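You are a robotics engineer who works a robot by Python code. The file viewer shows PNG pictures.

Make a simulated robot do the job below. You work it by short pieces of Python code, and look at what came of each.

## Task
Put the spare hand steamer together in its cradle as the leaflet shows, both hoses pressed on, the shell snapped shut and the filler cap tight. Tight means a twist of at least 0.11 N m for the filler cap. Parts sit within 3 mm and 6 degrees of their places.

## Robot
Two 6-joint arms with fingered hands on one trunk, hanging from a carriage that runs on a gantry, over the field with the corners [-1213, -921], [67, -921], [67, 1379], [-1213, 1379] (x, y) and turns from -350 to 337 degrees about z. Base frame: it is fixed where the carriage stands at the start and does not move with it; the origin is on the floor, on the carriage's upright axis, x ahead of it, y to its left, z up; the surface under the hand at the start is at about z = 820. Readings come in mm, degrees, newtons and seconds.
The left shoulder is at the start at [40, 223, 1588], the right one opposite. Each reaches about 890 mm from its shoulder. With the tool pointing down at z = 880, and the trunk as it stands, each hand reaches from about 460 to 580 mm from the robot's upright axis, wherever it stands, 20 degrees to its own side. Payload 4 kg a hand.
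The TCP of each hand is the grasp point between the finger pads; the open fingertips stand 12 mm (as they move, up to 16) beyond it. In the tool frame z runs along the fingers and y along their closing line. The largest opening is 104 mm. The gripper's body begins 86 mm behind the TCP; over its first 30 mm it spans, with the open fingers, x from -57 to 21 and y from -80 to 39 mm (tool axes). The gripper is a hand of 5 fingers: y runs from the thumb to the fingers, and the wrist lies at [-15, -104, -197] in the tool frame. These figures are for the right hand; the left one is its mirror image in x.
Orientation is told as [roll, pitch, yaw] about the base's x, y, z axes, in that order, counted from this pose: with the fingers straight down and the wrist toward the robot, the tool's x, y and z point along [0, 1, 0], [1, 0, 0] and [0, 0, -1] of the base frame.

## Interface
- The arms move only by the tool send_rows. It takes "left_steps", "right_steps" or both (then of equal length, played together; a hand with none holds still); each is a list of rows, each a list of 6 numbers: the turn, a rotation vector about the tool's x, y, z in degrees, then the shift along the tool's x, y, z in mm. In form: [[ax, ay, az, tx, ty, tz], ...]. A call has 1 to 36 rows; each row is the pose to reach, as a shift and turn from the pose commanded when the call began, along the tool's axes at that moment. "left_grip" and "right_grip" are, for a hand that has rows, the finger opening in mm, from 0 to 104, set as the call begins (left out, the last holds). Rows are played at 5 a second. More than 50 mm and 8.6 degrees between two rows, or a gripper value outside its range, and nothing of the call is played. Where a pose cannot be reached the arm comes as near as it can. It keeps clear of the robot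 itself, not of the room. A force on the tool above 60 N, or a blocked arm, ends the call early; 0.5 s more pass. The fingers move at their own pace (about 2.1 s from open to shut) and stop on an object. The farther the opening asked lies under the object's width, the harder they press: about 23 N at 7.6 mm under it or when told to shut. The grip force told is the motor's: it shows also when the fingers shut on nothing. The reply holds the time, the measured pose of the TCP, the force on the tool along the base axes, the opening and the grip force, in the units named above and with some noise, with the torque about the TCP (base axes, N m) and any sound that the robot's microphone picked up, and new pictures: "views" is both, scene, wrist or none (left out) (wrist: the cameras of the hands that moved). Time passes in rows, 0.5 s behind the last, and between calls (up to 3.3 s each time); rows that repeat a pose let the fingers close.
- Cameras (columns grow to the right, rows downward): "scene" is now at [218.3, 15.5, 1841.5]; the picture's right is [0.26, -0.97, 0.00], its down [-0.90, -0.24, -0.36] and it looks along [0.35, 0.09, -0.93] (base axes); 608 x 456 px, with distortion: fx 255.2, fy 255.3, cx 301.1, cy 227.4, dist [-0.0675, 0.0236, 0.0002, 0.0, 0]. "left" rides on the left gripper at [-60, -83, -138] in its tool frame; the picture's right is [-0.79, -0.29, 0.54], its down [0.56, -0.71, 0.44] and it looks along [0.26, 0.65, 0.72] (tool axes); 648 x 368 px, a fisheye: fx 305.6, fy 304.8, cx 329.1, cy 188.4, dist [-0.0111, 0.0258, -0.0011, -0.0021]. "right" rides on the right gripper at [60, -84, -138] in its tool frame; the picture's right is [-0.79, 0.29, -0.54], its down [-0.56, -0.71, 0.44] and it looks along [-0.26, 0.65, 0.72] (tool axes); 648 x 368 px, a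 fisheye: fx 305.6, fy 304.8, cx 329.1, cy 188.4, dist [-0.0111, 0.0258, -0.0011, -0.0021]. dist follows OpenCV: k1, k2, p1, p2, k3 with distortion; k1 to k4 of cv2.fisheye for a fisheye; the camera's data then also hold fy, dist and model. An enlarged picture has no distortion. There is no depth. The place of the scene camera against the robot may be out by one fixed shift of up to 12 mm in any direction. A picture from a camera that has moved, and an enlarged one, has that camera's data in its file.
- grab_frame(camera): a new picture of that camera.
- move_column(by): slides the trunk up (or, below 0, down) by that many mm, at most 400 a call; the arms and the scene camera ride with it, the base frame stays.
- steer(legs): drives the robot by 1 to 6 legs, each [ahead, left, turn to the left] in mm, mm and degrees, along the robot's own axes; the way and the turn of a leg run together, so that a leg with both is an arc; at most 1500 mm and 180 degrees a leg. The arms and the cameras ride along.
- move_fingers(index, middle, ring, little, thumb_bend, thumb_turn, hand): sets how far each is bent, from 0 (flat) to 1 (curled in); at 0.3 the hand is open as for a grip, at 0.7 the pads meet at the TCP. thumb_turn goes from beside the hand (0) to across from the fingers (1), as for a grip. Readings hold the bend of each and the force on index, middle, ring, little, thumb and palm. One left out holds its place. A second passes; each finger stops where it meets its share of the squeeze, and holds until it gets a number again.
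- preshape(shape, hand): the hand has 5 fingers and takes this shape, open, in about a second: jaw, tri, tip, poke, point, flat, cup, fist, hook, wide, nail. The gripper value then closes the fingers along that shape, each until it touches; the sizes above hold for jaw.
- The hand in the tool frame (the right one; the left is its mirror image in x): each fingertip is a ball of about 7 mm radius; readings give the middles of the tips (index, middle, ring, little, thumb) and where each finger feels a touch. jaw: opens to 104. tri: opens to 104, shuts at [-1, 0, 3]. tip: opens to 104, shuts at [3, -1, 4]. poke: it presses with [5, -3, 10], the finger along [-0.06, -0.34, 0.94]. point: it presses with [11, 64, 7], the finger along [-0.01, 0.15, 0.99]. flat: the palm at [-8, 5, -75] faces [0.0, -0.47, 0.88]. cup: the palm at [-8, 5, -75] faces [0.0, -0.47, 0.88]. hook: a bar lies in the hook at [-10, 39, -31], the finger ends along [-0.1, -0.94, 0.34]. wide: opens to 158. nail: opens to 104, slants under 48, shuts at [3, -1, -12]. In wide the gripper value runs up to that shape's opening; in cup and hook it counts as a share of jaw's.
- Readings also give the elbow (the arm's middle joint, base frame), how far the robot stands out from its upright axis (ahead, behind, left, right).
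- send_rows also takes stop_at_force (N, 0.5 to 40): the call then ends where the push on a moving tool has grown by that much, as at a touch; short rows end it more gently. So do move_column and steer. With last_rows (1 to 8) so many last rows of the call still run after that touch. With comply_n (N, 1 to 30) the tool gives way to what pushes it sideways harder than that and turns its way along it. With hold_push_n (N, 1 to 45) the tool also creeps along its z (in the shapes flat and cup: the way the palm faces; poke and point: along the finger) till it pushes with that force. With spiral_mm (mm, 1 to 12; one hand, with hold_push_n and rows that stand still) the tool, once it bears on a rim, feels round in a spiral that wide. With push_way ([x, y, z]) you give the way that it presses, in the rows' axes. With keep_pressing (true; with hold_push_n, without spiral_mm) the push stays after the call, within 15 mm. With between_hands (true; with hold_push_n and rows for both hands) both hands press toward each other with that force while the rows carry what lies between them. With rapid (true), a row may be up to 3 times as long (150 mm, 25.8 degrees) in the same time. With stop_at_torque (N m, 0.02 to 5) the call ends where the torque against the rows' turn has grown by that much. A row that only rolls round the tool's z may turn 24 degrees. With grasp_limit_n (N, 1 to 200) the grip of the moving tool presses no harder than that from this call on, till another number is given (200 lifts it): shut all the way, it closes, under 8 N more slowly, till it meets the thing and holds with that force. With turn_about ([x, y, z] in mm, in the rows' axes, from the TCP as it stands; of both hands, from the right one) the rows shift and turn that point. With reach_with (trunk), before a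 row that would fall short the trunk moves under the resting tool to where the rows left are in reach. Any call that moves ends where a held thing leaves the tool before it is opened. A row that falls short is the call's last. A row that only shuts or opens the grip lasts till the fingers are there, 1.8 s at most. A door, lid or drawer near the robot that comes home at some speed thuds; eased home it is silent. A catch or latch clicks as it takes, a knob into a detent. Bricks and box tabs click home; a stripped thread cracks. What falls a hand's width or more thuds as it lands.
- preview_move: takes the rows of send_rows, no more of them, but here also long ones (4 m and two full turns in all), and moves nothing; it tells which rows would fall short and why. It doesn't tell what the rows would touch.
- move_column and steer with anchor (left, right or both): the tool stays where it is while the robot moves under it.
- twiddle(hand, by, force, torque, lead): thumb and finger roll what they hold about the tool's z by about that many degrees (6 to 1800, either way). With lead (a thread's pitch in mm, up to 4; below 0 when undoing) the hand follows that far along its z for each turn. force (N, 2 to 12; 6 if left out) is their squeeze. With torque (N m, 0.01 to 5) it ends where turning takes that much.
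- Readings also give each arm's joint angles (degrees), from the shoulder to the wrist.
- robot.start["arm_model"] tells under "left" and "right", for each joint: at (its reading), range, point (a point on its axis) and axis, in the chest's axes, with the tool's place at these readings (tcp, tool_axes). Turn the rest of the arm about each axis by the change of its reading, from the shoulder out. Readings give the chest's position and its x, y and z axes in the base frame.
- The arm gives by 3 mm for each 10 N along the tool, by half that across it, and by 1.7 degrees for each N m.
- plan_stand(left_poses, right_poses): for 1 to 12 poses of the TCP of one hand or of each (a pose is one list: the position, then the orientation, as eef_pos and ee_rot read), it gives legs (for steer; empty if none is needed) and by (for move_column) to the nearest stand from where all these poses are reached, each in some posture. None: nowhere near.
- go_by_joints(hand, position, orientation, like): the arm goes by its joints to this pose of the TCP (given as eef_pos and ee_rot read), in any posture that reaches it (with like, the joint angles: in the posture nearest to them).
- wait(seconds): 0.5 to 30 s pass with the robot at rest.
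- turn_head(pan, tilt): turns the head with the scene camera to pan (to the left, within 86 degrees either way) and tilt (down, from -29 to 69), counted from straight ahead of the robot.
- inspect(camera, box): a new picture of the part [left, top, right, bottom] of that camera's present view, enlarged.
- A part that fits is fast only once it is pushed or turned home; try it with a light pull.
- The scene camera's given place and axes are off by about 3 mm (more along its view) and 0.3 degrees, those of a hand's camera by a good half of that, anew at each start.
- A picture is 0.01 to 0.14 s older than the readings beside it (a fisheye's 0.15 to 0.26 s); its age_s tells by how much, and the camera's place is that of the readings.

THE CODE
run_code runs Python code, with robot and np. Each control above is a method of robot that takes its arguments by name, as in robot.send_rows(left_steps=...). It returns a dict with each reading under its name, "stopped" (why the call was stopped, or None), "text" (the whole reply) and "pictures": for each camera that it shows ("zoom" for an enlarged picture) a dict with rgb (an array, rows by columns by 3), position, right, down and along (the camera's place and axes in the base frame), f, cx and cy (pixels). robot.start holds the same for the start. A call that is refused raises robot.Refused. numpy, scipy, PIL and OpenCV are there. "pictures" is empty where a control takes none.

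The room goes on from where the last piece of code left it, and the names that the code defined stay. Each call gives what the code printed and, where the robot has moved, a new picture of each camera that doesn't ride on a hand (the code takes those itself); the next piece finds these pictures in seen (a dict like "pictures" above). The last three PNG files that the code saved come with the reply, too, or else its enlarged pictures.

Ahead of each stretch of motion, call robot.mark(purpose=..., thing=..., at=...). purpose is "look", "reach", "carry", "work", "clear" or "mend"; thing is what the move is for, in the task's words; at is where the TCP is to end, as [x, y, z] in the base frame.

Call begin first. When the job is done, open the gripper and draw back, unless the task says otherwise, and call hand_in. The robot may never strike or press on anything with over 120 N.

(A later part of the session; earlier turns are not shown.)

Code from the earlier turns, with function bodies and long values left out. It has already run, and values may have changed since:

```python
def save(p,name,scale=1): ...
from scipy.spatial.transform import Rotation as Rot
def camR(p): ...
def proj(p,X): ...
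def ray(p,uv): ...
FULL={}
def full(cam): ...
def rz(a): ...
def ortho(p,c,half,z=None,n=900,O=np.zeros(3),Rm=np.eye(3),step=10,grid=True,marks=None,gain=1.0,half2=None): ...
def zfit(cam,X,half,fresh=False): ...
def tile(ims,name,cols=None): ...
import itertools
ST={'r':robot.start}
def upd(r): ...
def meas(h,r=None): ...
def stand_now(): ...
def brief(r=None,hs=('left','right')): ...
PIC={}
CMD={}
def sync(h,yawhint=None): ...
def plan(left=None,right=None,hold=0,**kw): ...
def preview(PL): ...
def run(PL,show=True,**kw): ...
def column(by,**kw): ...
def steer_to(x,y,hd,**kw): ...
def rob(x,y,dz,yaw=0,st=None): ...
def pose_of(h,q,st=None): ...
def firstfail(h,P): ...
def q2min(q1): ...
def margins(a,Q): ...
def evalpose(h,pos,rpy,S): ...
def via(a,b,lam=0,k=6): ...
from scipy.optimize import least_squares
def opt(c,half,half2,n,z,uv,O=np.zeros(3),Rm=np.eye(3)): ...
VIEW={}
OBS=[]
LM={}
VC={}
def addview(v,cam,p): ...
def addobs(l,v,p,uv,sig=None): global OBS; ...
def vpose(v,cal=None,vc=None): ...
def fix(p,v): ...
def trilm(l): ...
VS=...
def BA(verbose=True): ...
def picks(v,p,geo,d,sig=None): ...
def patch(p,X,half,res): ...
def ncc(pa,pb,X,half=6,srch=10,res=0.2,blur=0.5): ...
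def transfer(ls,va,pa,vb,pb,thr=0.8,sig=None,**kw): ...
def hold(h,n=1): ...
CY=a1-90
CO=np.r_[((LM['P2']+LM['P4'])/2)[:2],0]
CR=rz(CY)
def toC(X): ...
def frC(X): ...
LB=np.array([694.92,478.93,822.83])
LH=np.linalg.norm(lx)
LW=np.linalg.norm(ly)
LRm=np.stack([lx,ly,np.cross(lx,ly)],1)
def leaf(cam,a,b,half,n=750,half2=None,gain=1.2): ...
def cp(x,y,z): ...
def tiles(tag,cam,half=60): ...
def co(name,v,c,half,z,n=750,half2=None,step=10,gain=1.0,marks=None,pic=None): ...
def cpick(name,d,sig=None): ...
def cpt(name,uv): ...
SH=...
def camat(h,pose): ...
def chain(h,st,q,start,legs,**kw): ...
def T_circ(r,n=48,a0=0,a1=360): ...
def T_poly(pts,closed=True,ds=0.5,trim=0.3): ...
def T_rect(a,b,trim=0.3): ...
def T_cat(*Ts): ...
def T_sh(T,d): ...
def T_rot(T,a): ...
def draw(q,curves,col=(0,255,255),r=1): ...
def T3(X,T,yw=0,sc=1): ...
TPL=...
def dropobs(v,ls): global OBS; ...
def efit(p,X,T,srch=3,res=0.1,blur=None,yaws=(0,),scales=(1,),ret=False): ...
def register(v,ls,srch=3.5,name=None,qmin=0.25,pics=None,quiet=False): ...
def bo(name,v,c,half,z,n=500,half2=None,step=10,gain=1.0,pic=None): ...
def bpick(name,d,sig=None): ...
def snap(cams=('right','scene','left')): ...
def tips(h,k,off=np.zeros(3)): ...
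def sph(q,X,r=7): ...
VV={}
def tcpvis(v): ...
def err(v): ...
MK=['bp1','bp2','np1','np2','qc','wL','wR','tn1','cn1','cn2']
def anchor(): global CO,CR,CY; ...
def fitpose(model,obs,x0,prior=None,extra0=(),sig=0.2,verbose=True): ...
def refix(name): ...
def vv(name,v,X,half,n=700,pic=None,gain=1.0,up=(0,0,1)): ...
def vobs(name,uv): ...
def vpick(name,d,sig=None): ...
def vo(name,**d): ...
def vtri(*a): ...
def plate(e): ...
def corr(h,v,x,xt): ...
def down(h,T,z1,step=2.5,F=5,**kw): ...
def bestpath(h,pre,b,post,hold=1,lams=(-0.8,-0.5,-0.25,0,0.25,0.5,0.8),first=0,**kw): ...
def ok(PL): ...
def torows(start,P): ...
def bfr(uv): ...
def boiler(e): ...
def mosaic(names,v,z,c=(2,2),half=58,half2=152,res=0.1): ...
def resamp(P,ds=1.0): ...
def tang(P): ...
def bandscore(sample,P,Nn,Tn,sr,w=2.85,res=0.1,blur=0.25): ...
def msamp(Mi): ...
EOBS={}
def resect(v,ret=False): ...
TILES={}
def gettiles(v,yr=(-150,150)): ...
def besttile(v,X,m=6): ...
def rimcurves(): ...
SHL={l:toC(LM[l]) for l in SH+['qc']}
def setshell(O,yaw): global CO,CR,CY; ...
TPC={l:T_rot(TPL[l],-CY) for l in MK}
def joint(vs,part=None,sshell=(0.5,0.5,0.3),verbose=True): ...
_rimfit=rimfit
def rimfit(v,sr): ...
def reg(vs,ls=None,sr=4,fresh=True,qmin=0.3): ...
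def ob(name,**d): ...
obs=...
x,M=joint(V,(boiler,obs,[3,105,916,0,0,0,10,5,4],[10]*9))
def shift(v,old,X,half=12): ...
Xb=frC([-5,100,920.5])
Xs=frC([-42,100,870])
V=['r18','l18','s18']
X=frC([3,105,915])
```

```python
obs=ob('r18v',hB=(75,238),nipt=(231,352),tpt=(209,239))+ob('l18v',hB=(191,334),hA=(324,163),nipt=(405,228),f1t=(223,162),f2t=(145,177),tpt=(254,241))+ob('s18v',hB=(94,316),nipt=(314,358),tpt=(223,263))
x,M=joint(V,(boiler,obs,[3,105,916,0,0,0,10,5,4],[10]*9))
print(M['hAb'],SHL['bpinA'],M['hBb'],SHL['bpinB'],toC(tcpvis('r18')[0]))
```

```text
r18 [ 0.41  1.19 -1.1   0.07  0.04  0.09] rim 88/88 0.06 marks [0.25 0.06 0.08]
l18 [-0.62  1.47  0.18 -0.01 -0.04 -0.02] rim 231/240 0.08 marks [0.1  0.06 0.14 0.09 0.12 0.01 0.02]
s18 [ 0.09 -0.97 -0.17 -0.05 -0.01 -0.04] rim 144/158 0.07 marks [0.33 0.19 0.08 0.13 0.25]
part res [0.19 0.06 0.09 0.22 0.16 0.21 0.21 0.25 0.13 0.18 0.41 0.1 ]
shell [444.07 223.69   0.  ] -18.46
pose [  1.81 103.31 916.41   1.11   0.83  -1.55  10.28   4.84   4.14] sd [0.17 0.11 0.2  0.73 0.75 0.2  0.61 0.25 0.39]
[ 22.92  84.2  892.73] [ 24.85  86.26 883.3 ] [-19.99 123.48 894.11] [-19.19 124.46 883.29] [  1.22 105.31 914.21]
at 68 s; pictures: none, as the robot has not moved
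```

```python
def settle(): upd(robot.wait(seconds=0.5))
T=corr('right','r18',x,[2.85,105.36,912.5,0.2,0.1,0]); print(T)
P=np.array([T]+[T-[0,0,d,0,0,0] for d in(0.5,2,4,6,8,11,14,17,20,23)])
r=run({'right':P},stop_at_force=4); print(r['right_fingertips'])
settle(); k=snap(); V=['r19','l19','s19']; reg(V)
X=frC([3,105,885]); tile([vv(v+'v',v,X,52,n=500) for v in V],'b.png'); print(toC(tcpvis('r19')[0]))
```

```text
[481.42 324.87 911.05  -0.72   0.92  72.66]
t 70.3 stopped: None | base [21.1, 77.6, 63.3] chest [24.4, 79.8, 1496.7]
  right [480.7, 324.5, 886.9] [-0.7, 0.8, 72.6] F [0.3, 0.2, -0.8] T [0.02, 0.0, 0.02] open 49.6 grip 17.4 q [-8.4, 6.7, 0.0, 92.5, 13.1, -48.4, -11.9]
  + right_touch [[8.9, 27.7, 3.4], [-10.0, 28.3, 3.7], None, None, [0.6, -30.0, 3.5]]
  + right joints allow a turn about the tool's z of [180.0, -160.0]
   meas-cmd right [-0.7 -0.4 -1.1]
[[8.5, 32.7, 4.2], [-10.3, 31.3, 4.2], [-27.1, -5.5, -66.6], [-42.7, -7.2, -69.8], [0.5, -35.2, 3.4]]
snap 19
r19 [-0.18 -0.61 -1.23 -0.01  0.07  0.04] rim 89/90 0.06 marks [0.2  0.24]
l19 [-0.85  1.47 -0.21 -0.02 -0.06  0.05] rim 214/231 0.07 marks [0.06 0.11 0.23 0.12 0.01 0.04]
s19 [ 0.23 -0.66  0.14 -0.03 -0.01 -0.04] rim 141/147 0.07 marks [0.04 0.14 0.24]
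shell [444.32 224.16   0.  ] -18.44
[  2.27 107.33 886.87]
at 71 s; pictures: scene, b.png
```

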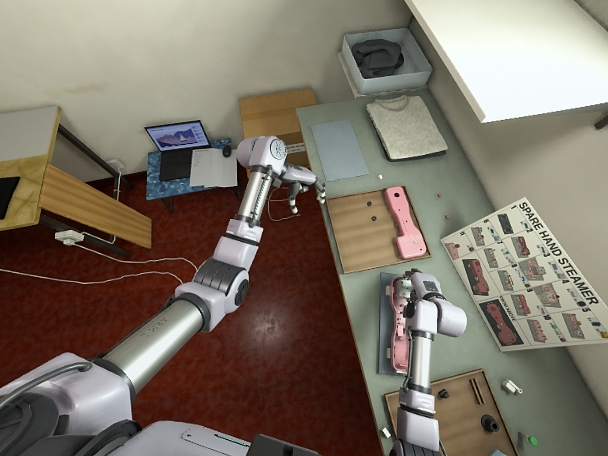

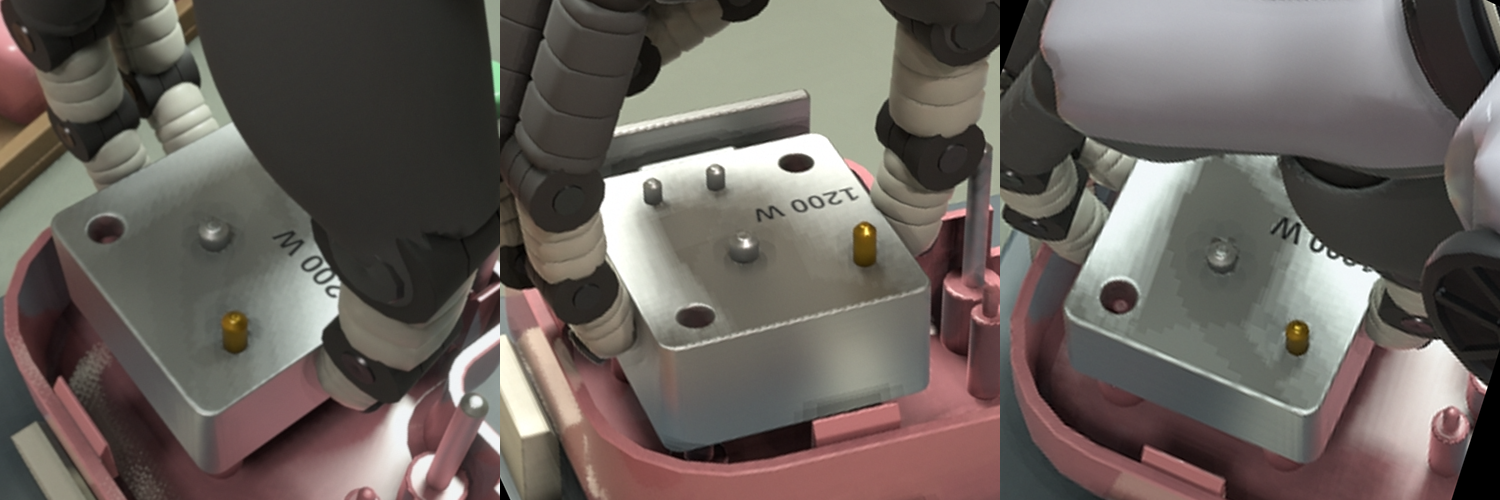

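```python
robot.mark(purpose='clear',thing='boiler',at=[481,325,950])
r=run(hold('right',1),right_grip=58)
a=CMD['right'].copy(); a[2]=945
PL=plan(right=[a],vl=25); r=run(PL)
settle(); k=snap(); V=['r20','l20','s20']; reg(V)
X=frC([3,105,877]); tile([vv(v+'v',v,X,48,n=750) for v in V],'b.png',2)
```

```text
t 71.9 stopped: None | base [21.1, 77.6, 63.3] chest [24.4, 79.7, 1496.7]
  right [480.7, 324.2, 887.3] [-0.7, 0.8, 72.6] F [-0.4, 0.4, 1.1] T [0.05, -0.01, -0.01] open 58.8 grip 0.0 q [-8.5, 6.7, 0.0, 92.6, 13.0, -48.4, -11.9]
  + left_mean force [0.18, 0.09, 0.2]
  + right_mean force [-0.13, -0.49, -0.58]
  + right_touch [None, [-7.1, 36.5, 10.8], None, None, None]
  + right joints allow a turn about the tool's z of [180.0, -160.0]
   meas-cmd right [-0.7 -0.7 -0.7]
t 73.4 stopped: None | base [21.1, 77.6, 63.3] chest [24.4, 79.9, 1496.7]
  right [480.6, 324.0, 944.3] [-0.7, 0.8, 72.6] F [0.1, 0.0, -0.5] T [0.02, 0.0, 0.02] open 58.9 grip 0.1 q [-9.8, 8.0, 0.0, 104.0, 12.3, -58.1, -8.7]
  + right joints allow a turn about the tool's z of [150.0, -110.0]
   meas-cmd right [-0.8 -0.9 -0.7]
snap 20
r20 [-0.18 -0.18  0.01  0.03  0.06  0.04] rim 133/133 0.07 marks [0.09 0.11]
l20 [-0.47  1.95  0.01 -0.03 -0.06 -0.  ] rim 266/269 0.07 marks [0.02 0.12 0.12 0.99 0.11 0.04 0.04]
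s20 [ 0.31 -0.78  0.12 -0.04 -0.01 -0.02] rim 234/235 0.07 marks [0.15 0.29 0.15 0.1  0.16 0.26]
shell [444.34 224.24   0.  ] -18.42
at 74 s; pictures: scene, b.png
```

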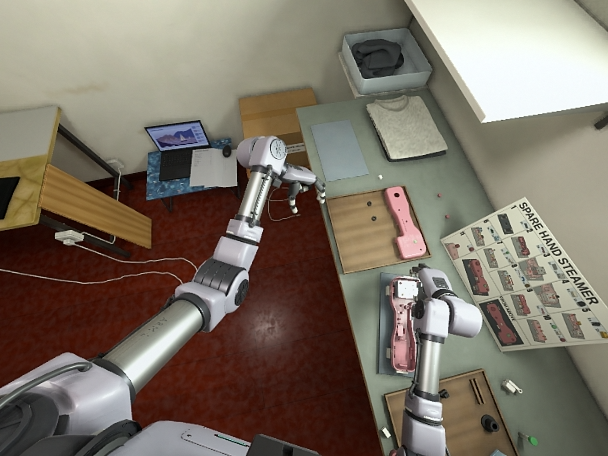

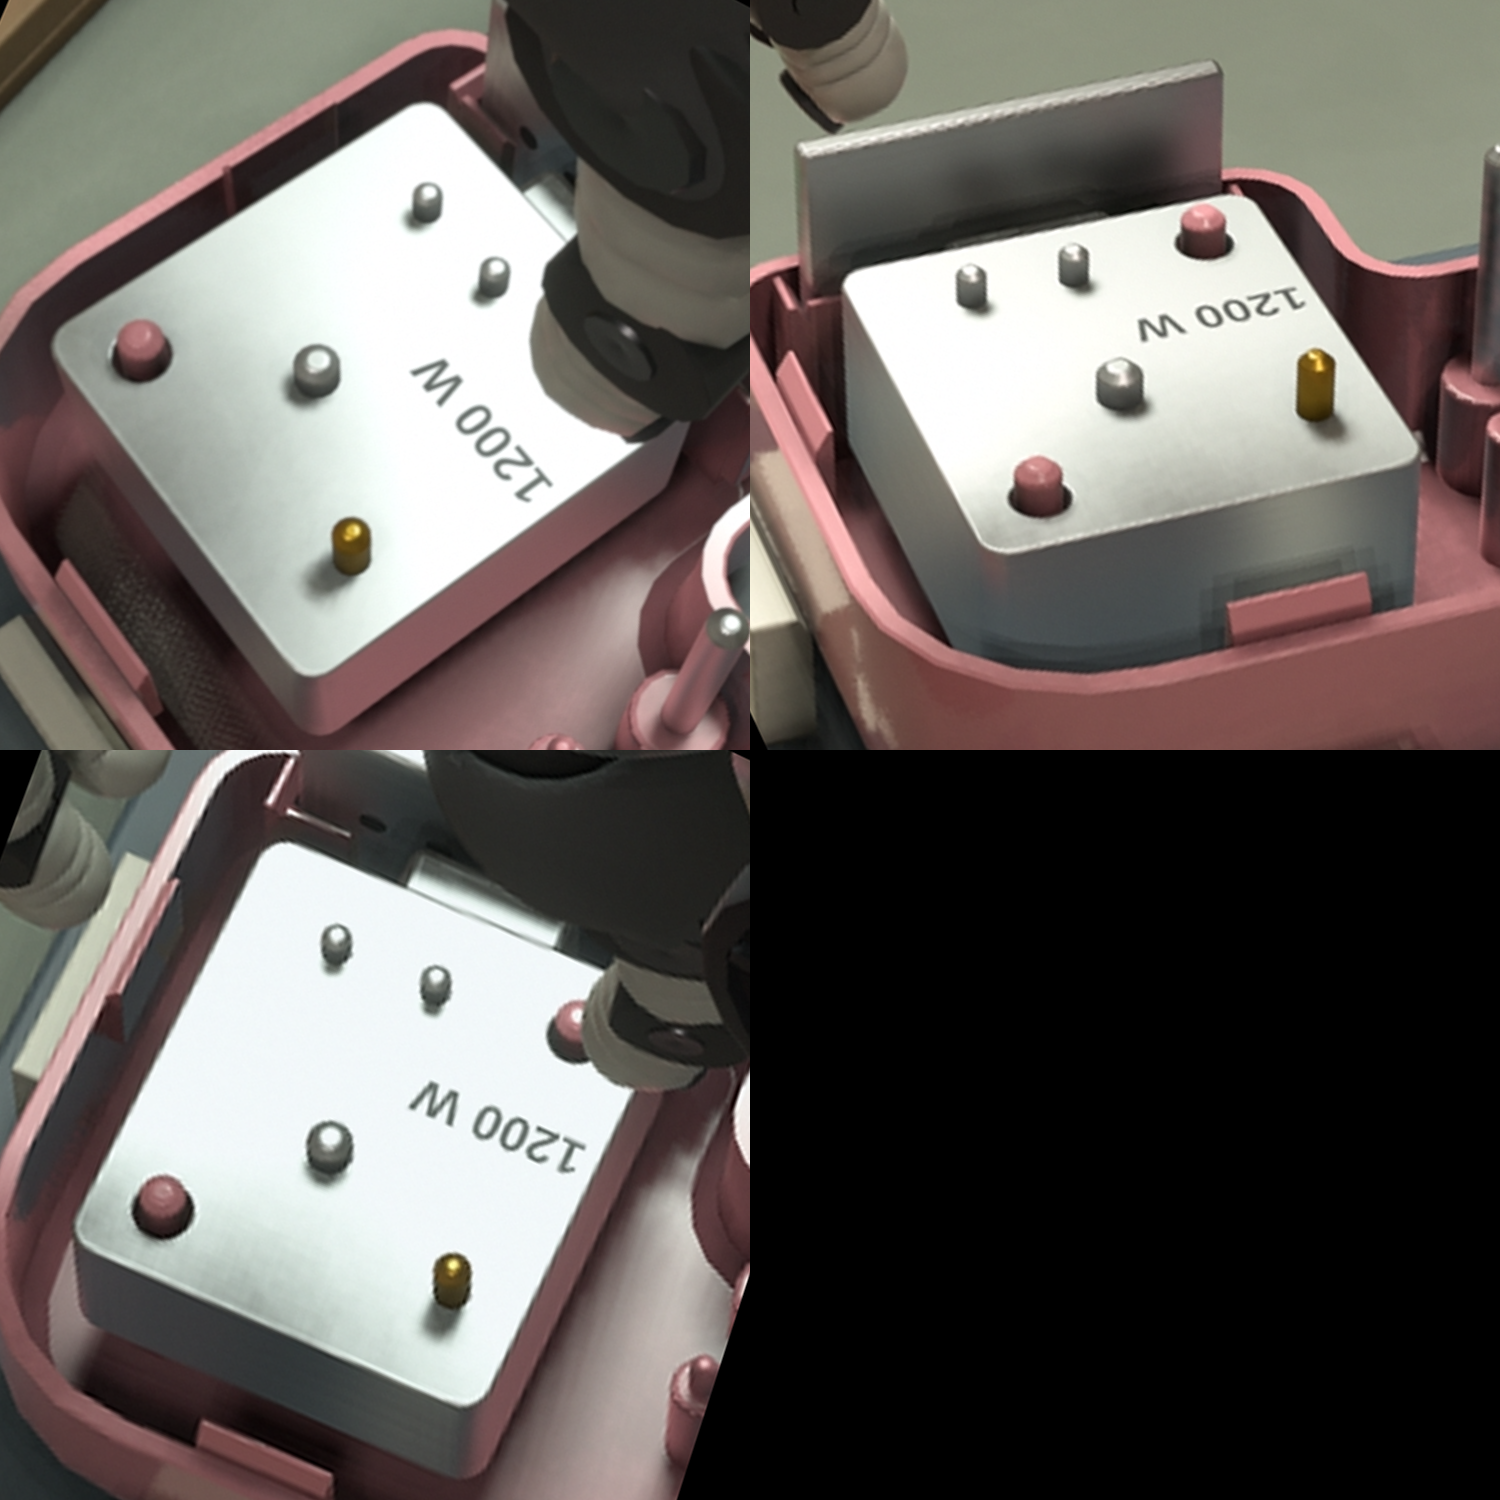

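```python
obs=ob('r20v',hB=(141,354),nipt=(352,528),tpt=(317,357),f1t=(496,265),f2t=(428,192))+ob('l20v',hB=(289,497),hA=(454,243),nipt=(566,351),tpt=(370,364),f1t=(324,248),f2t=(221,269))+ob('s20v',hB=(163,461),nipt=(453,513),tpt=(330,385),f1t=(436,225),f2t=(337,185))
x,M=joint(V,(boiler,obs,[3,105,877,0,0,0,10,5,4],[10,10,10,.2,.2,3,10,10,10]))
BP={k:M[k] for k in('nipt','tpt','f1t','f2t','hA','hB')}; print(BP)
for k in('nipt','tpt','f1t','f2t'): print(k,vtri(*[(n,uv) for kk,n,uv in obs if kk==k]))
ims=[bo('%s_fuse'%v,v,(292,-66),22,833,n=375,step=5) for v in('s1','s2','l1','l8')]+[bo('%s_thermo'%v,v,(364,-77),22,838,n=375,step=5) for v in('s1','s2','l1','l5')]
tile(ims,'a.png',4)
```

```text
r20 [-0.42 -0.2  -0.13  0.02 -0.01  0.07] rim 133/133 0.07 marks [0.06 0.08]
l20 [-0.52  2.03  0.4  -0.01 -0.04  0.  ] rim 265/269 0.07 marks [0.05 0.16 0.13 1.09 0.07 0.05 0.06]
s20 [ 0.3  -0.75  0.16 -0.04 -0.01 -0.02] rim 234/235 0.07 marks [0.14 0.29 0.16 0.11 0.17 0.26]
part res [0.32 0.3  0.16 0.24 0.19 0.39 0.28 0.14 0.32 0.24 0.22 0.15 0.26 0.18 0.23 0.24]
shell [444.36 224.24   0.  ] -18.42
pose [  2.27 104.92 879.14   0.13   0.05  -0.04   9.48   5.06   4.52] sd [0.12 0.08 0.19 0.18 0.18 0.16 0.3  0.26 0.23]
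{'nipt': array([-14.92,  86.31, 888.59]), 'tpt': array([ -3.6 , 108.4 , 884.22]), 'f1t': array([ 22.88, 105.16, 883.64]), 'f2t': array([ 22.77, 119.29, 883.67]), 'hA': array([ 24.22,  85.92, 879.08]), 'hB': array([-19.72, 124.06, 879.2 ])}
nipt (array([-14.64,  86.2 , 888.37]), array([0.08, 0.14, 0.06]))
tpt (array([ -3.52, 108.24, 884.21]), array([0.15, 0.22, 0.07]))
f1t (array([ 22.5 , 105.14, 884.02]), array([0.09, 0.12, 0.04]))
f2t (array([ 22.48, 119.13, 883.93]), array([0.03, 0.07, 0.04]))
at 74 s; pictures: a.png
```

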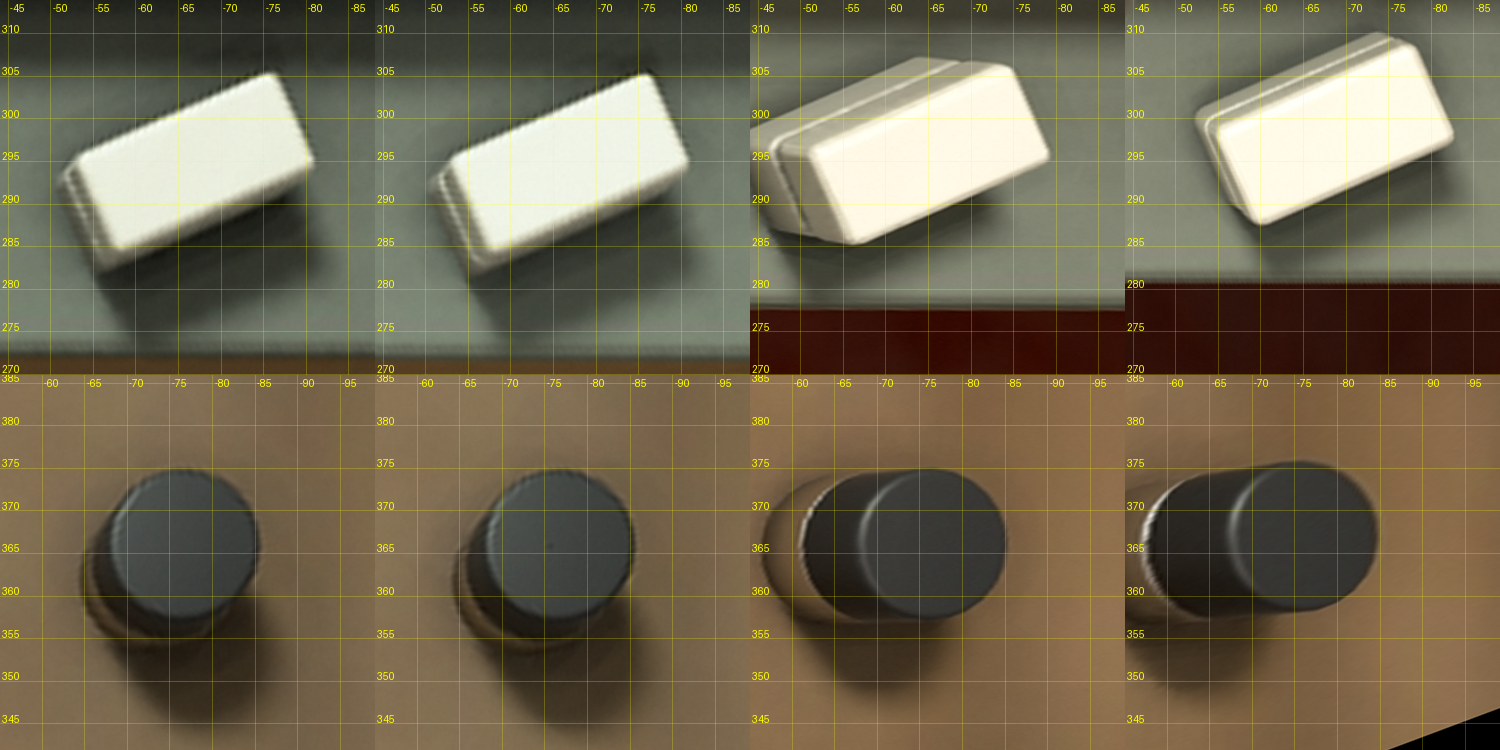

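```python
S6=np.array(list(itertools.product([-250,-200,-150,-100,-50,0,50],range(-150,450,25),range(20,81,5),[1440,1497])),float)
cur=stand_now()
def job(a,b,y0,y1,S):
    up=np.array([0,0,45.]); return np.min([evalpose('right',np.array(p),(0,0,y),S)[0] for p,y in((a,y0),(np.array(a)+up*1.6,y0),(b,y1),(np.array(b)+up*.7,y1))],0)
J={'fuse114':((296,-68,830),cp(22.5,112,890),114,71),'fuse-66':((296,-68,830),cp(22.5,112,890),-66,71),'thermo71':((366,-76,837),cp(-3.5,108,892),71,71),'thermo30':((366,-76,837),cp(-3.5,108,892),30,71),
'cord100':((505,-8,838),cp(-6,-143,875),100,71),'cord-80':((505,-8,838),cp(-6,-143,875),-80,71),'cord10/161':((505,-8,838),cp(-6,-143,875),10,161),'cord10/-19':((505,-8,838),cp(-6,-143,875),10,-19),
'pump-98':((489,-236,842),cp(-14,-28,878),-98,71),'pump-8':((489,-236,842),cp(-14,-28,878),-8,161)}
R6={k:job(*v,S6) for k,v in J.items()}
print({k:round(float(job(*v,cur[None])[0])) for k,v in J.items()})
sc=np.minimum(np.maximum(R6['fuse114'],R6['fuse-66']),np.maximum(R6['thermo71'],R6['thermo30']))
sc2=np.minimum(sc,np.minimum(np.minimum(R6['cord100'],R6['cord-80']),np.maximum(R6['pump-98'],R6['pump-8'])))
for s in(sc,sc2):
    for i in np.argsort(-s)[:5]: print(S6[i],{k:int(v[i]) for k,v in R6.items()})
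ims=[vv('l1c','l1',(505,-8,833),20,n=375,pic=PIC['l1_cord'],gain=1.8),vv('l5c','l5',(505,-8,833),20,n=375,pic=PIC['l5_cord'],gain=1.8),vv('l7c','l7',(505,-8,833),20,n=375,pic=PIC['l7X'],gain=1.8),vv('l9c','l9',(505,-8,833),20,n=375,pic=PIC['l9_cord'],gain=1.8),vv('s2c','s2',(505,-8,833),20,n=375,pic=PIC['s2_cord'],gain=1.8),vv('s9c','s9',(505,-8,833),20,n=375,pic=PIC['s9_cord'],gain=1.8)]
def leafx(cam,a,b,half,n=375):
    c=np.array([LH*(1-b),-LW*a,0]); z=zfit(cam,LRm@c+LB,half*2.5,True); return ortho(z,c,half,n=n,O=LB,Rm=LRm,grid=False,gain=1.6)
ims+=[leafx('scene',0.875,0.145,18),leafx('scene',0.805,0.27,18)]
tile(ims,'a.png',4)
```

```text
{'fuse114': -99, 'fuse-66': -6, 'thermo71': -99, 'thermo30': -99, 'cord100': -1, 'cord-80': 9, 'cord10/161': 12, 'cord10/-19': -1, 'pump-98': -99, 'pump-8': -99}
[-150.  350.   25. 1440.] {'fuse114': 30, 'fuse-66': 31, 'thermo71': 30, 'thermo30': -7, 'cord100': -99, 'cord-80': 12, 'cord10/161': -99, 'cord10/-19': 18, 'pump-98': -99, 'pump-8': -99}
[-150.  325.   25. 1440.] {'fuse114': 32, 'fuse-66': 32, 'thermo71': 29, 'thermo30': -4, 'cord100': -99, 'cord-80': 13, 'cord10/161': -99, 'cord10/-19': 19, 'pump-98': -99, 'pump-8': -99}
[-200.  300.   35. 1440.] {'fuse114': 33, 'fuse-66': 27, 'thermo71': 29, 'thermo30': -99, 'cord100': -99, 'cord-80': -1, 'cord10/161': 1, 'cord10/-19': 14, 'pump-98': -99, 'pump-8': -99}
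[ -50.  425.   20. 1440.] {'fuse114': 30, 'fuse-66': 11, 'thermo71': 28, 'thermo30': -29, 'cord100': -99, 'cord-80': 26, 'cord10/161': -99, 'cord10/-19': 14, 'pump-98': -99, 'pump-8': -99}
[-100.  400.   20. 1440.] {'fuse114': 28, 'fuse-66': 25, 'thermo71': 28, 'thermo30': -4, 'cord100': -99, 'cord-80': 25, 'cord10/161': -99, 'cord10/-19': 19, 'pump-98': -99, 'pump-8': -99}
[  50.  375.   20. 1497.] {'fuse114': 17, 'fuse-66': 12, 'thermo71': 15, 'thermo30': -19, 'cord100': 18, 'cord-80': 23, 'cord10/161': 3, 'cord10/-19': 5, 'pump-98': 17, 'pump-8': -99}
[-150.   75.   40. 1440.] {'fuse114': 20, 'fuse-66': 16, 'thermo71': 10, 'thermo30': 15, 'cord100': 22, 'cord-80': 16, 'cord10/161': 0, 'cord10/-19': 9, 'pump-98': 14, 'pump-8': -99}
[   0.  325.   25. 1497.] {'fuse114': 19, 'fuse-66': 17, 'thermo71': 15, 'thermo30': -99, 'cord100': 13, 'cord-80': 26, 'cord10/161': 3, 'cord10/-19': 7, 'pump-98': 18, 'pump-8': -99}
[-150.   50.   45. 1440.] {'fuse114': 23, 'fuse-66': 14, 'thermo71': 2, 'thermo30': 14, 'cord100': 31, 'cord-80': 13, 'cord10/161': 3, 'cord10/-19': 13, 'pump-98': 13, 'pump-8': -3}
[-100.   75.   40. 1497.] {'fuse114': 19, 'fuse-66': 10, 'thermo71': 12, 'thermo30': 7, 'cord100': 22, 'cord-80': 17, 'cord10/161': 7, 'cord10/-19': 3, 'pump-98': 20, 'pump-8': -99}
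at 74 s; pictures: a.png
```

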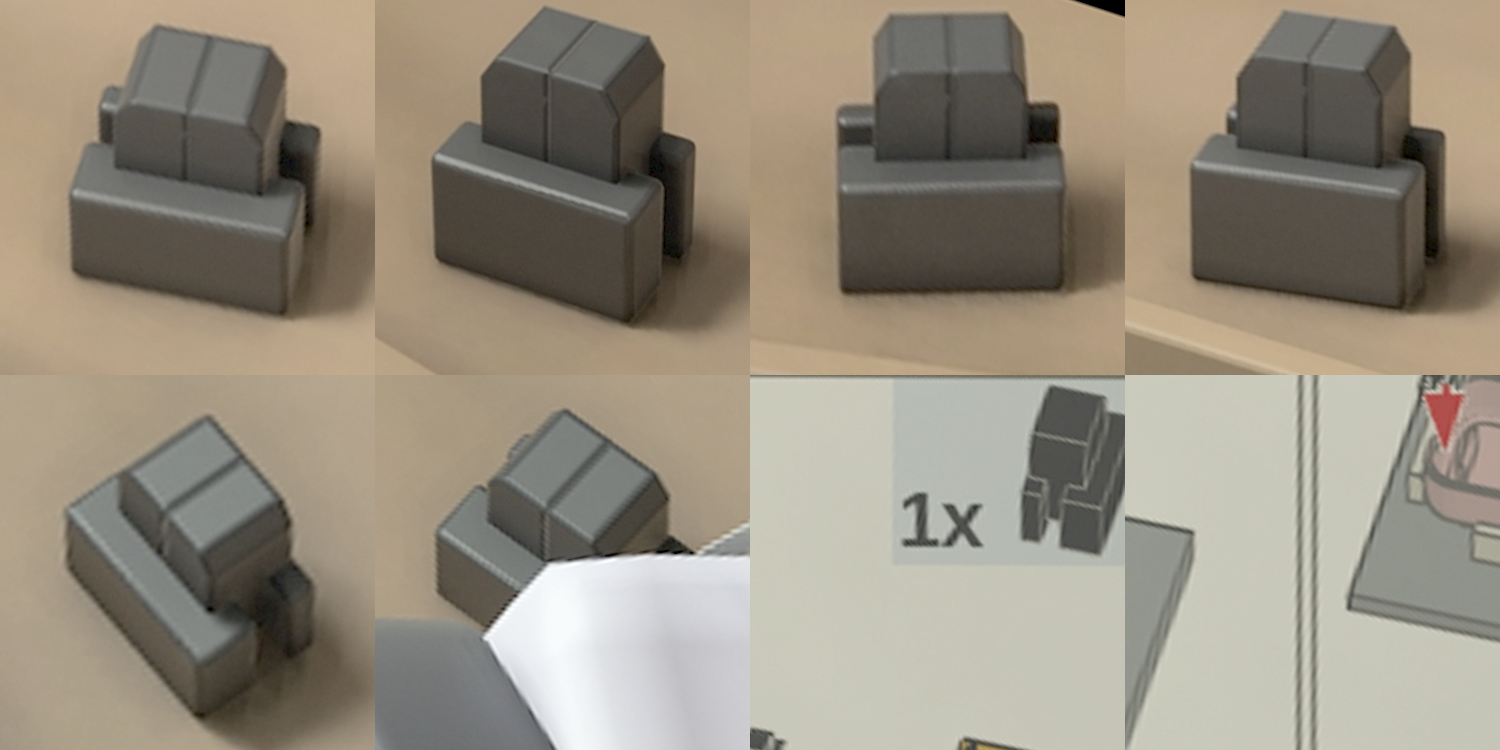

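```python
robot.mark(purpose='reach',thing='thermal fuse',at=[296,-68,831])
r=steer_to(0,325,25)
r=upd(robot.preshape(shape='tip',hand='right')); print(r['right_fingertips'])
p=fix(full('scene'),'s2'); p=dict(FULL['scene']); addview('tmp','scene',p); z=fix(zfit('scene',(330,-70,830),70),'tmp')
ortho(z,(330,-70,830),60,n=500,step=10).save('a.png')
b=np.array([296,-68,885,0,0,114.])
PL=bestpath('right',[],b,[b-[0,0,25,0,0,0]],hold=0); ok(PL)
```

```text
t 76.2 stopped: None | base [3.5, 326.1, 24.7] chest [3.2, 325.9, 1497.9]
  left [471.7, 634.8, 1057.7] [-28.1, 3.7, -23.3] F [-0.3, -0.3, -0.8] T [0.02, 0.06, 0.0] open 71.8 grip 0.0 q [32.9, -5.4, 0.0, 71.2, 36.8, -94.1, -28.9]
  right [511.6, 232.4, 944.2] [-0.6, 0.7, 33.9] F [-0.1, -0.5, 1.0] T [0.05, -0.04, -0.02] open 58.8 grip 0.1 q [-9.8, 8.0, 0.0, 104.0, 12.4, -58.1, -8.7]
[[11.2, 57.7, 3.2], [-9.3, -4.3, -43.0], [-26.0, -7.4, -55.9], [-42.5, -9.7, -61.5], [-0.1, -58.8, 1.5]]
lam 0 right rows 14 margins [23. 30. 35. 60. 26. 50.] err 0.0 maxdq 13 qend [ -37.   51.   83.   99.  -61. -122.] elbow [ 148. -147. 1307.] wrist [ 352. -157. 1057.]
at 78 s; pictures: scene, a.png
```

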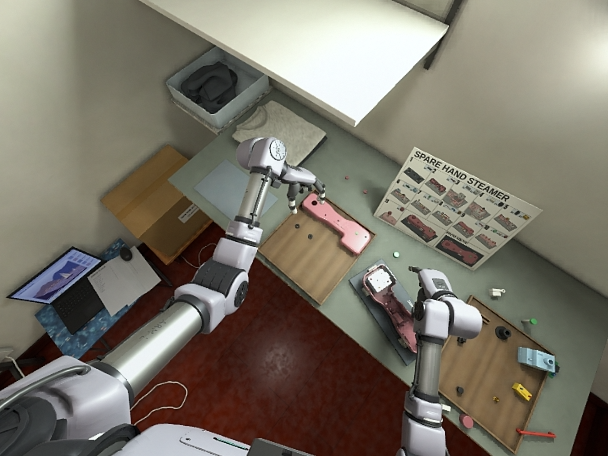

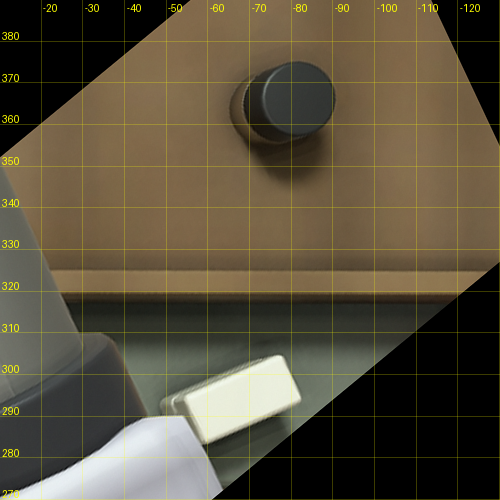

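```python
r=run(PL,right_grip=38); print(r['right_fingertips'])
settle(); k=snap(('right',)); v='r%d'%k; save(FULL['right'],'a.png',2)
PIC[v+'_fuse']=zfit('right',(295,-68,830),35); PIC[v+'_thermo']=zfit('right',(366,-76,835),30)
tile([bo(v+'_fuse',v,(296,-68),25,829.7,n=500,step=5),vv(v+'t',v,tcpvis(v)[0],40,n=500)],'b.png'); print(tcpvis(v)[0],err(v))
```

```text
t 83.1 stopped: None | base [3.5, 326.5, 24.7] chest [3.9, 327.4, 1496.6]
  right [296.0, -69.0, 860.3] [-0.1, 0.0, 114.0] F [1.0, 0.0, 0.1] T [0.03, -0.01, 0.0] open 38.0 grip 0.0 q [-37.2, 51.2, 0.0, 82.8, 98.9, -61.4, -122.4]
  + right joints allow a turn about the tool's z of [80.0, -80.0]
   meas-cmd right [ 0.  -1.   0.3]
[[7.9, 25.7, 4.6], [-10.3, -4.1, -46.8], [-25.5, -6.9, -54.4], [-41.4, -9.1, -62.0], [-0.1, -27.6, 3.2]]
snap 21
[295.03 -68.8  861.94] [-0.97 -0.8   1.94]
at 84 s; pictures: scene, a.png, b.png
```

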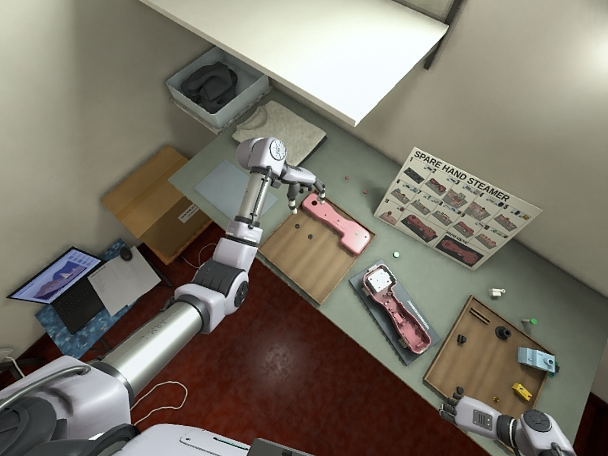

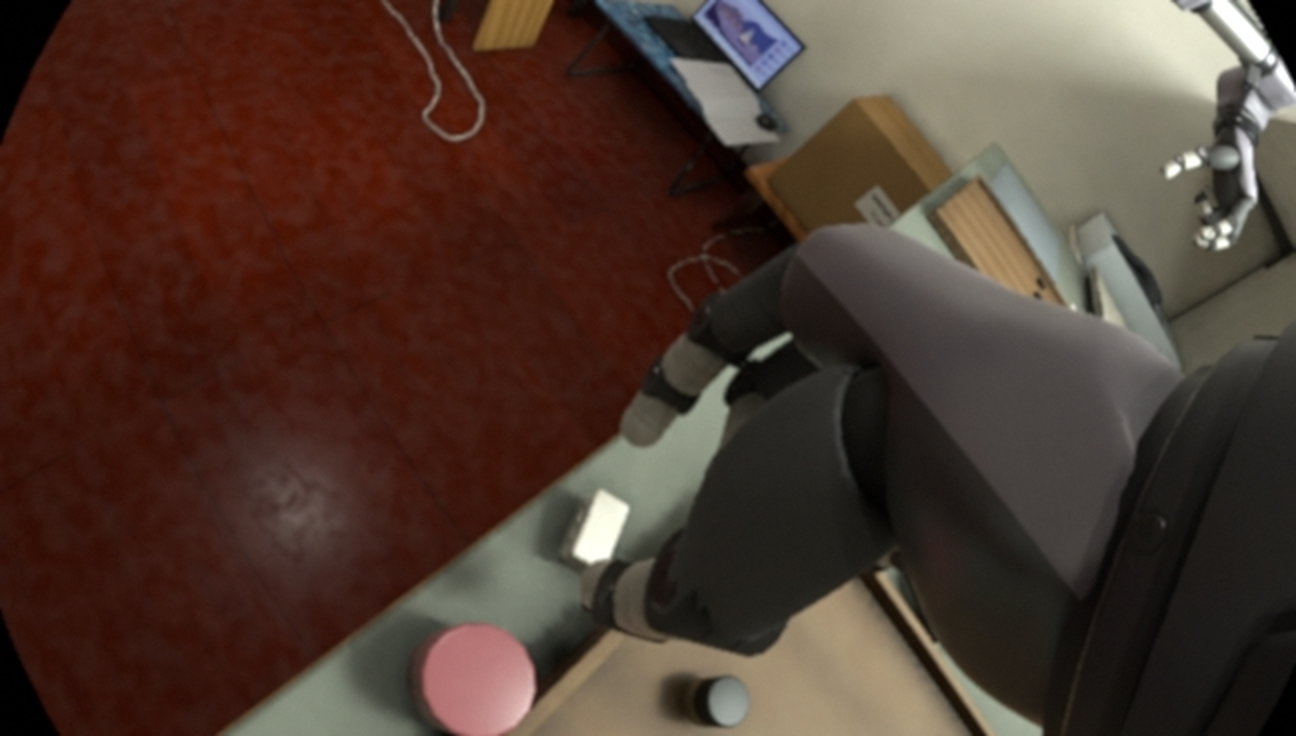

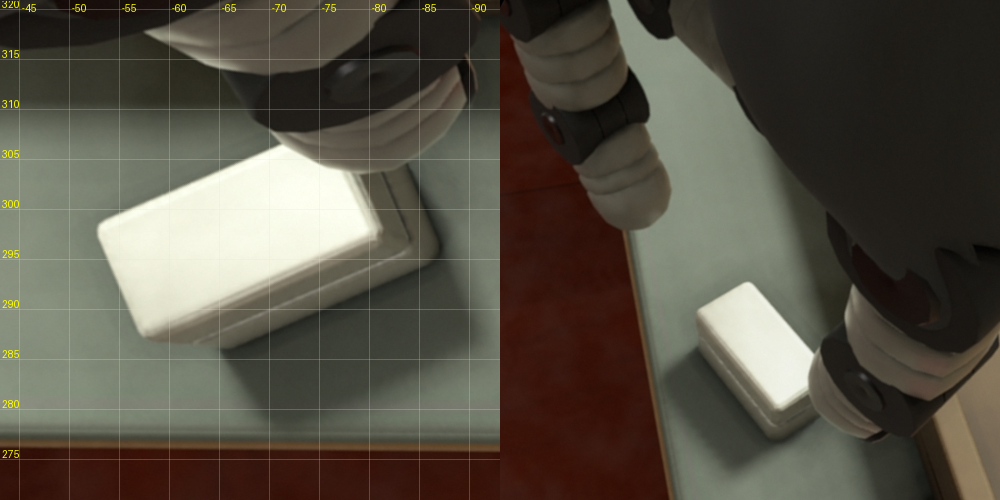

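```python
def touchdown(h,T,z0,z1,back=0.6,F=2.0,step=2.0,pre=None,**kw):
    P=list(plan(**{h:(pre or [])+[np.r_[T[:2],z0,T[3:]]]},vl=8,va=4,ease=False)[h])
    P+=[np.r_[T[:2],z,T[3:]] for z in np.arange(z0-step,z1-0.01,-step)]
    last=P[-1].copy(); last[2]+=back; P.append(last)
    return run({h:np.array(P)},stop_at_force=F,last_rows=1,**kw)
T=np.array([302.1,-66.3,0,0,0,102.3])
r=touchdown('right',T,836,826); print(r['right_fingertips'])
```

```text
t 86.2 stopped: None | base [3.5, 326.5, 24.7] chest [3.9, 327.4, 1496.6]
  right [303.0, -66.3, 832.7] [0.1, 0.0, 102.3] F [-0.5, 0.4, 0.5] T [-0.01, 0.0, 0.01] open 38.3 grip 0.0 q [-33.0, 46.8, 0.0, 75.1, 100.6, -58.7, -120.2]
  + right_touch [None, None, None, None, [3.8, -29.4, 12.2]]
  + right joints allow a turn about the tool's z of [60.0, -80.0]
  + a touch in row 8; it went on from row 10 
   meas-cmd right [0.9 0.  6.1]
[[7.9, 25.7, 4.6], [-10.3, -4.1, -46.8], [-25.5, -6.9, -54.4], [-41.4, -9.1, -62.0], [-0.1, -27.6, 3.2]]
at 86 s; pictures: scene
```

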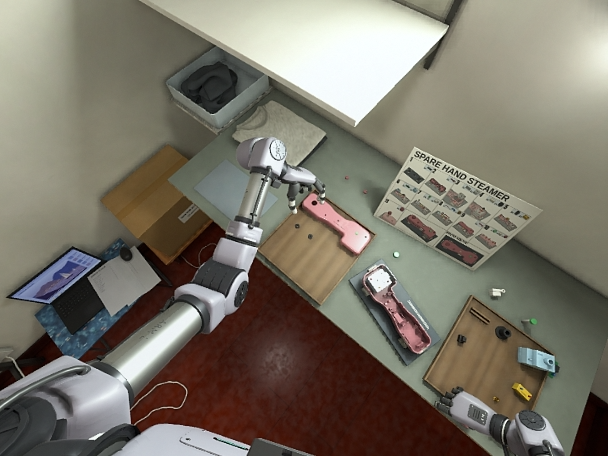

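```python
def run(PL,show=True,**kw):
    r=upd(robot.send_rows(**{h+'_steps':torows(CMD[h],P) for h,P in PL.items()},**kw))
    for h,P in PL.items():
        CMD[h]=P[-1].copy()
        if r['stopped'] or 'hold_push_n' in kw or 'comply_n' in kw or 'a touch in row' in r['text']: sync(h)
    if show: brief(r,hs=list(PL))
    return r
SKIP=('joints allow','left_mean')
def brief(r=None,hs=('left','right')):
    r=r or ST['r']
    print('t',r.get('time_s'),'stopped:',(r.get('stopped') or '')[:110],'| base',r.get('robot x, y, heading'),'z',r['chest position'][2])
    for h in hs: print(' ',h,r[h+'_eef_pos'],r[h+'_ee_rot'],'F',r[h+'_contact_force'],'open',r[h+'_opening'],'grip',r[h+'_grasp_force'],'m-c',(meas(h,r)[0]-CMD[h][:3]).round(1))
    for k,v in r.items():
        if k not in robot.start and 'joints allow' not in k and not k.startswith('stopped') and not(('mean' in k or 'touch' in k[-6:]) and k.split('_')[0] not in hs): print('  +',k,v)
    for l in r['text'].split('\n'):
        if l.split(':')[0] not in r: print('  >',l)
sync('right')
r=run(hold('right',1),right_grip=10,grasp_limit_n=15); print(r['right_fingertips'],r['right_finger forces'])
k=snap(('right',)); v='r%d'%k
tile([vv(v+'t',v,tcpvis(v)[0]-[0,0,5],30,n=600,gain=1.3)],'b.png')
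```

```text
t 87.5 stopped:  | base [3.5, 326.5, 24.7] z 1496.6
  right [302.8, -66.2, 833.2] [0.1, -0.1, 102.3] F [0.3, -0.8, -0.1] open 22.9 grip 15.3 m-c [-0.2  0.1  0.5]
  + right_mean force [0.1, 0.02, 0.7]
  + right_touch [[5.6, 12.6, 4.2], None, None, None, [-0.8, -12.6, 3.4]]
[[7.4, 16.0, 4.6], [-10.0, -4.2, -51.8], [-25.7, -7.6, -60.3], [-42.3, -8.9, -66.2], [-2.6, -16.4, 1.5]] [13.0, 0.0, 0.1, 0.1, 13.0, 0.1]
snap 22
at 88 s; pictures: scene, b.png
```

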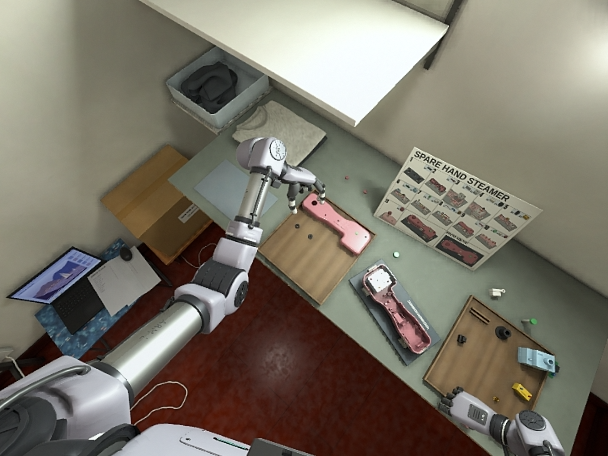

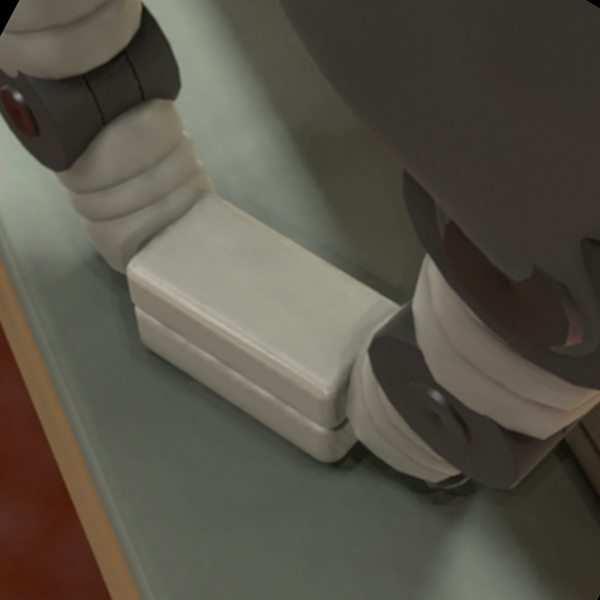

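```python
def look(X,half,n=500,cams='rls',gain=1.0,sr=4,cols=None,name='b.png',wait=True):
    if wait: settle()
    k=snap(tuple(c for c in('right','left','scene') if c[0] in cams)); V=[c+str(k) for c in cams]; reg(V,sr=sr)
    tile([vv(v+'v',v,frC(X),half,n=n,gain=gain) for v in V],name,cols); return V
a=CMD['right'].copy(); a[2]=905
b=np.r_[frC([25.4,111.5,925]),0,0,60]
PL=bestpath('right',[a],b,[b-[0,0,23,0,0,0]],hold=0); ok(PL)
robot.mark(purpose='carry',thing='thermal fuse',at=[float(b[0]),float(b[1]),892])
r=run(PL); print(r['right_fingertips'])
V=look([22.5,112,890],26,gain=1.1)
```

```text
lam -0.5 right rows 16 margins [17. 16. 38. 49. 29. 54.] err 0.0 maxdq 10 qend [ -1.   1.  91.  24. -61. -41.] elbow [ 159.  147. 1152.] wrist [ 464.  224. 1099.]
t 91.3 stopped:  | base [3.5, 326.5, 24.7] z 1496.6
  right [502.4, 320.7, 901.1] [0.0, -0.2, 59.9] F [-0.3, 0.6, 0.0] open 22.4 grip 15.7 m-c [-1.3 -1.3 -0.9]
  + right_touch [[6.0, 12.7, 4.3], None, None, None, [1.0, -11.7, 2.6]]
[[7.4, 16.0, 4.6], [-10.2, -3.3, -58.7], [-26.9, -3.7, -65.6], [-43.0, -6.3, -71.6], [0.4, -17.8, 1.5]]
snap 23
r23 [ 0.25 -0.02 -0.21  0.02  0.04  0.05] rim 102/103 0.06 marks [0.1  0.15]
l23 [-0.02  1.4   0.06 -0.05  0.05 -0.15] rim 238/258 0.06 marks [0.14 0.27 0.03 0.11 0.05 0.18]
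s23 [ 0.5  -0.52 -0.36 -0.02 -0.02  0.03] rim 153/158 0.09 marks [0.38 0.19 0.02 0.36]
shell [443.54 224.14   0.  ] -18.36
at 92 s; pictures: scene, b.png
```

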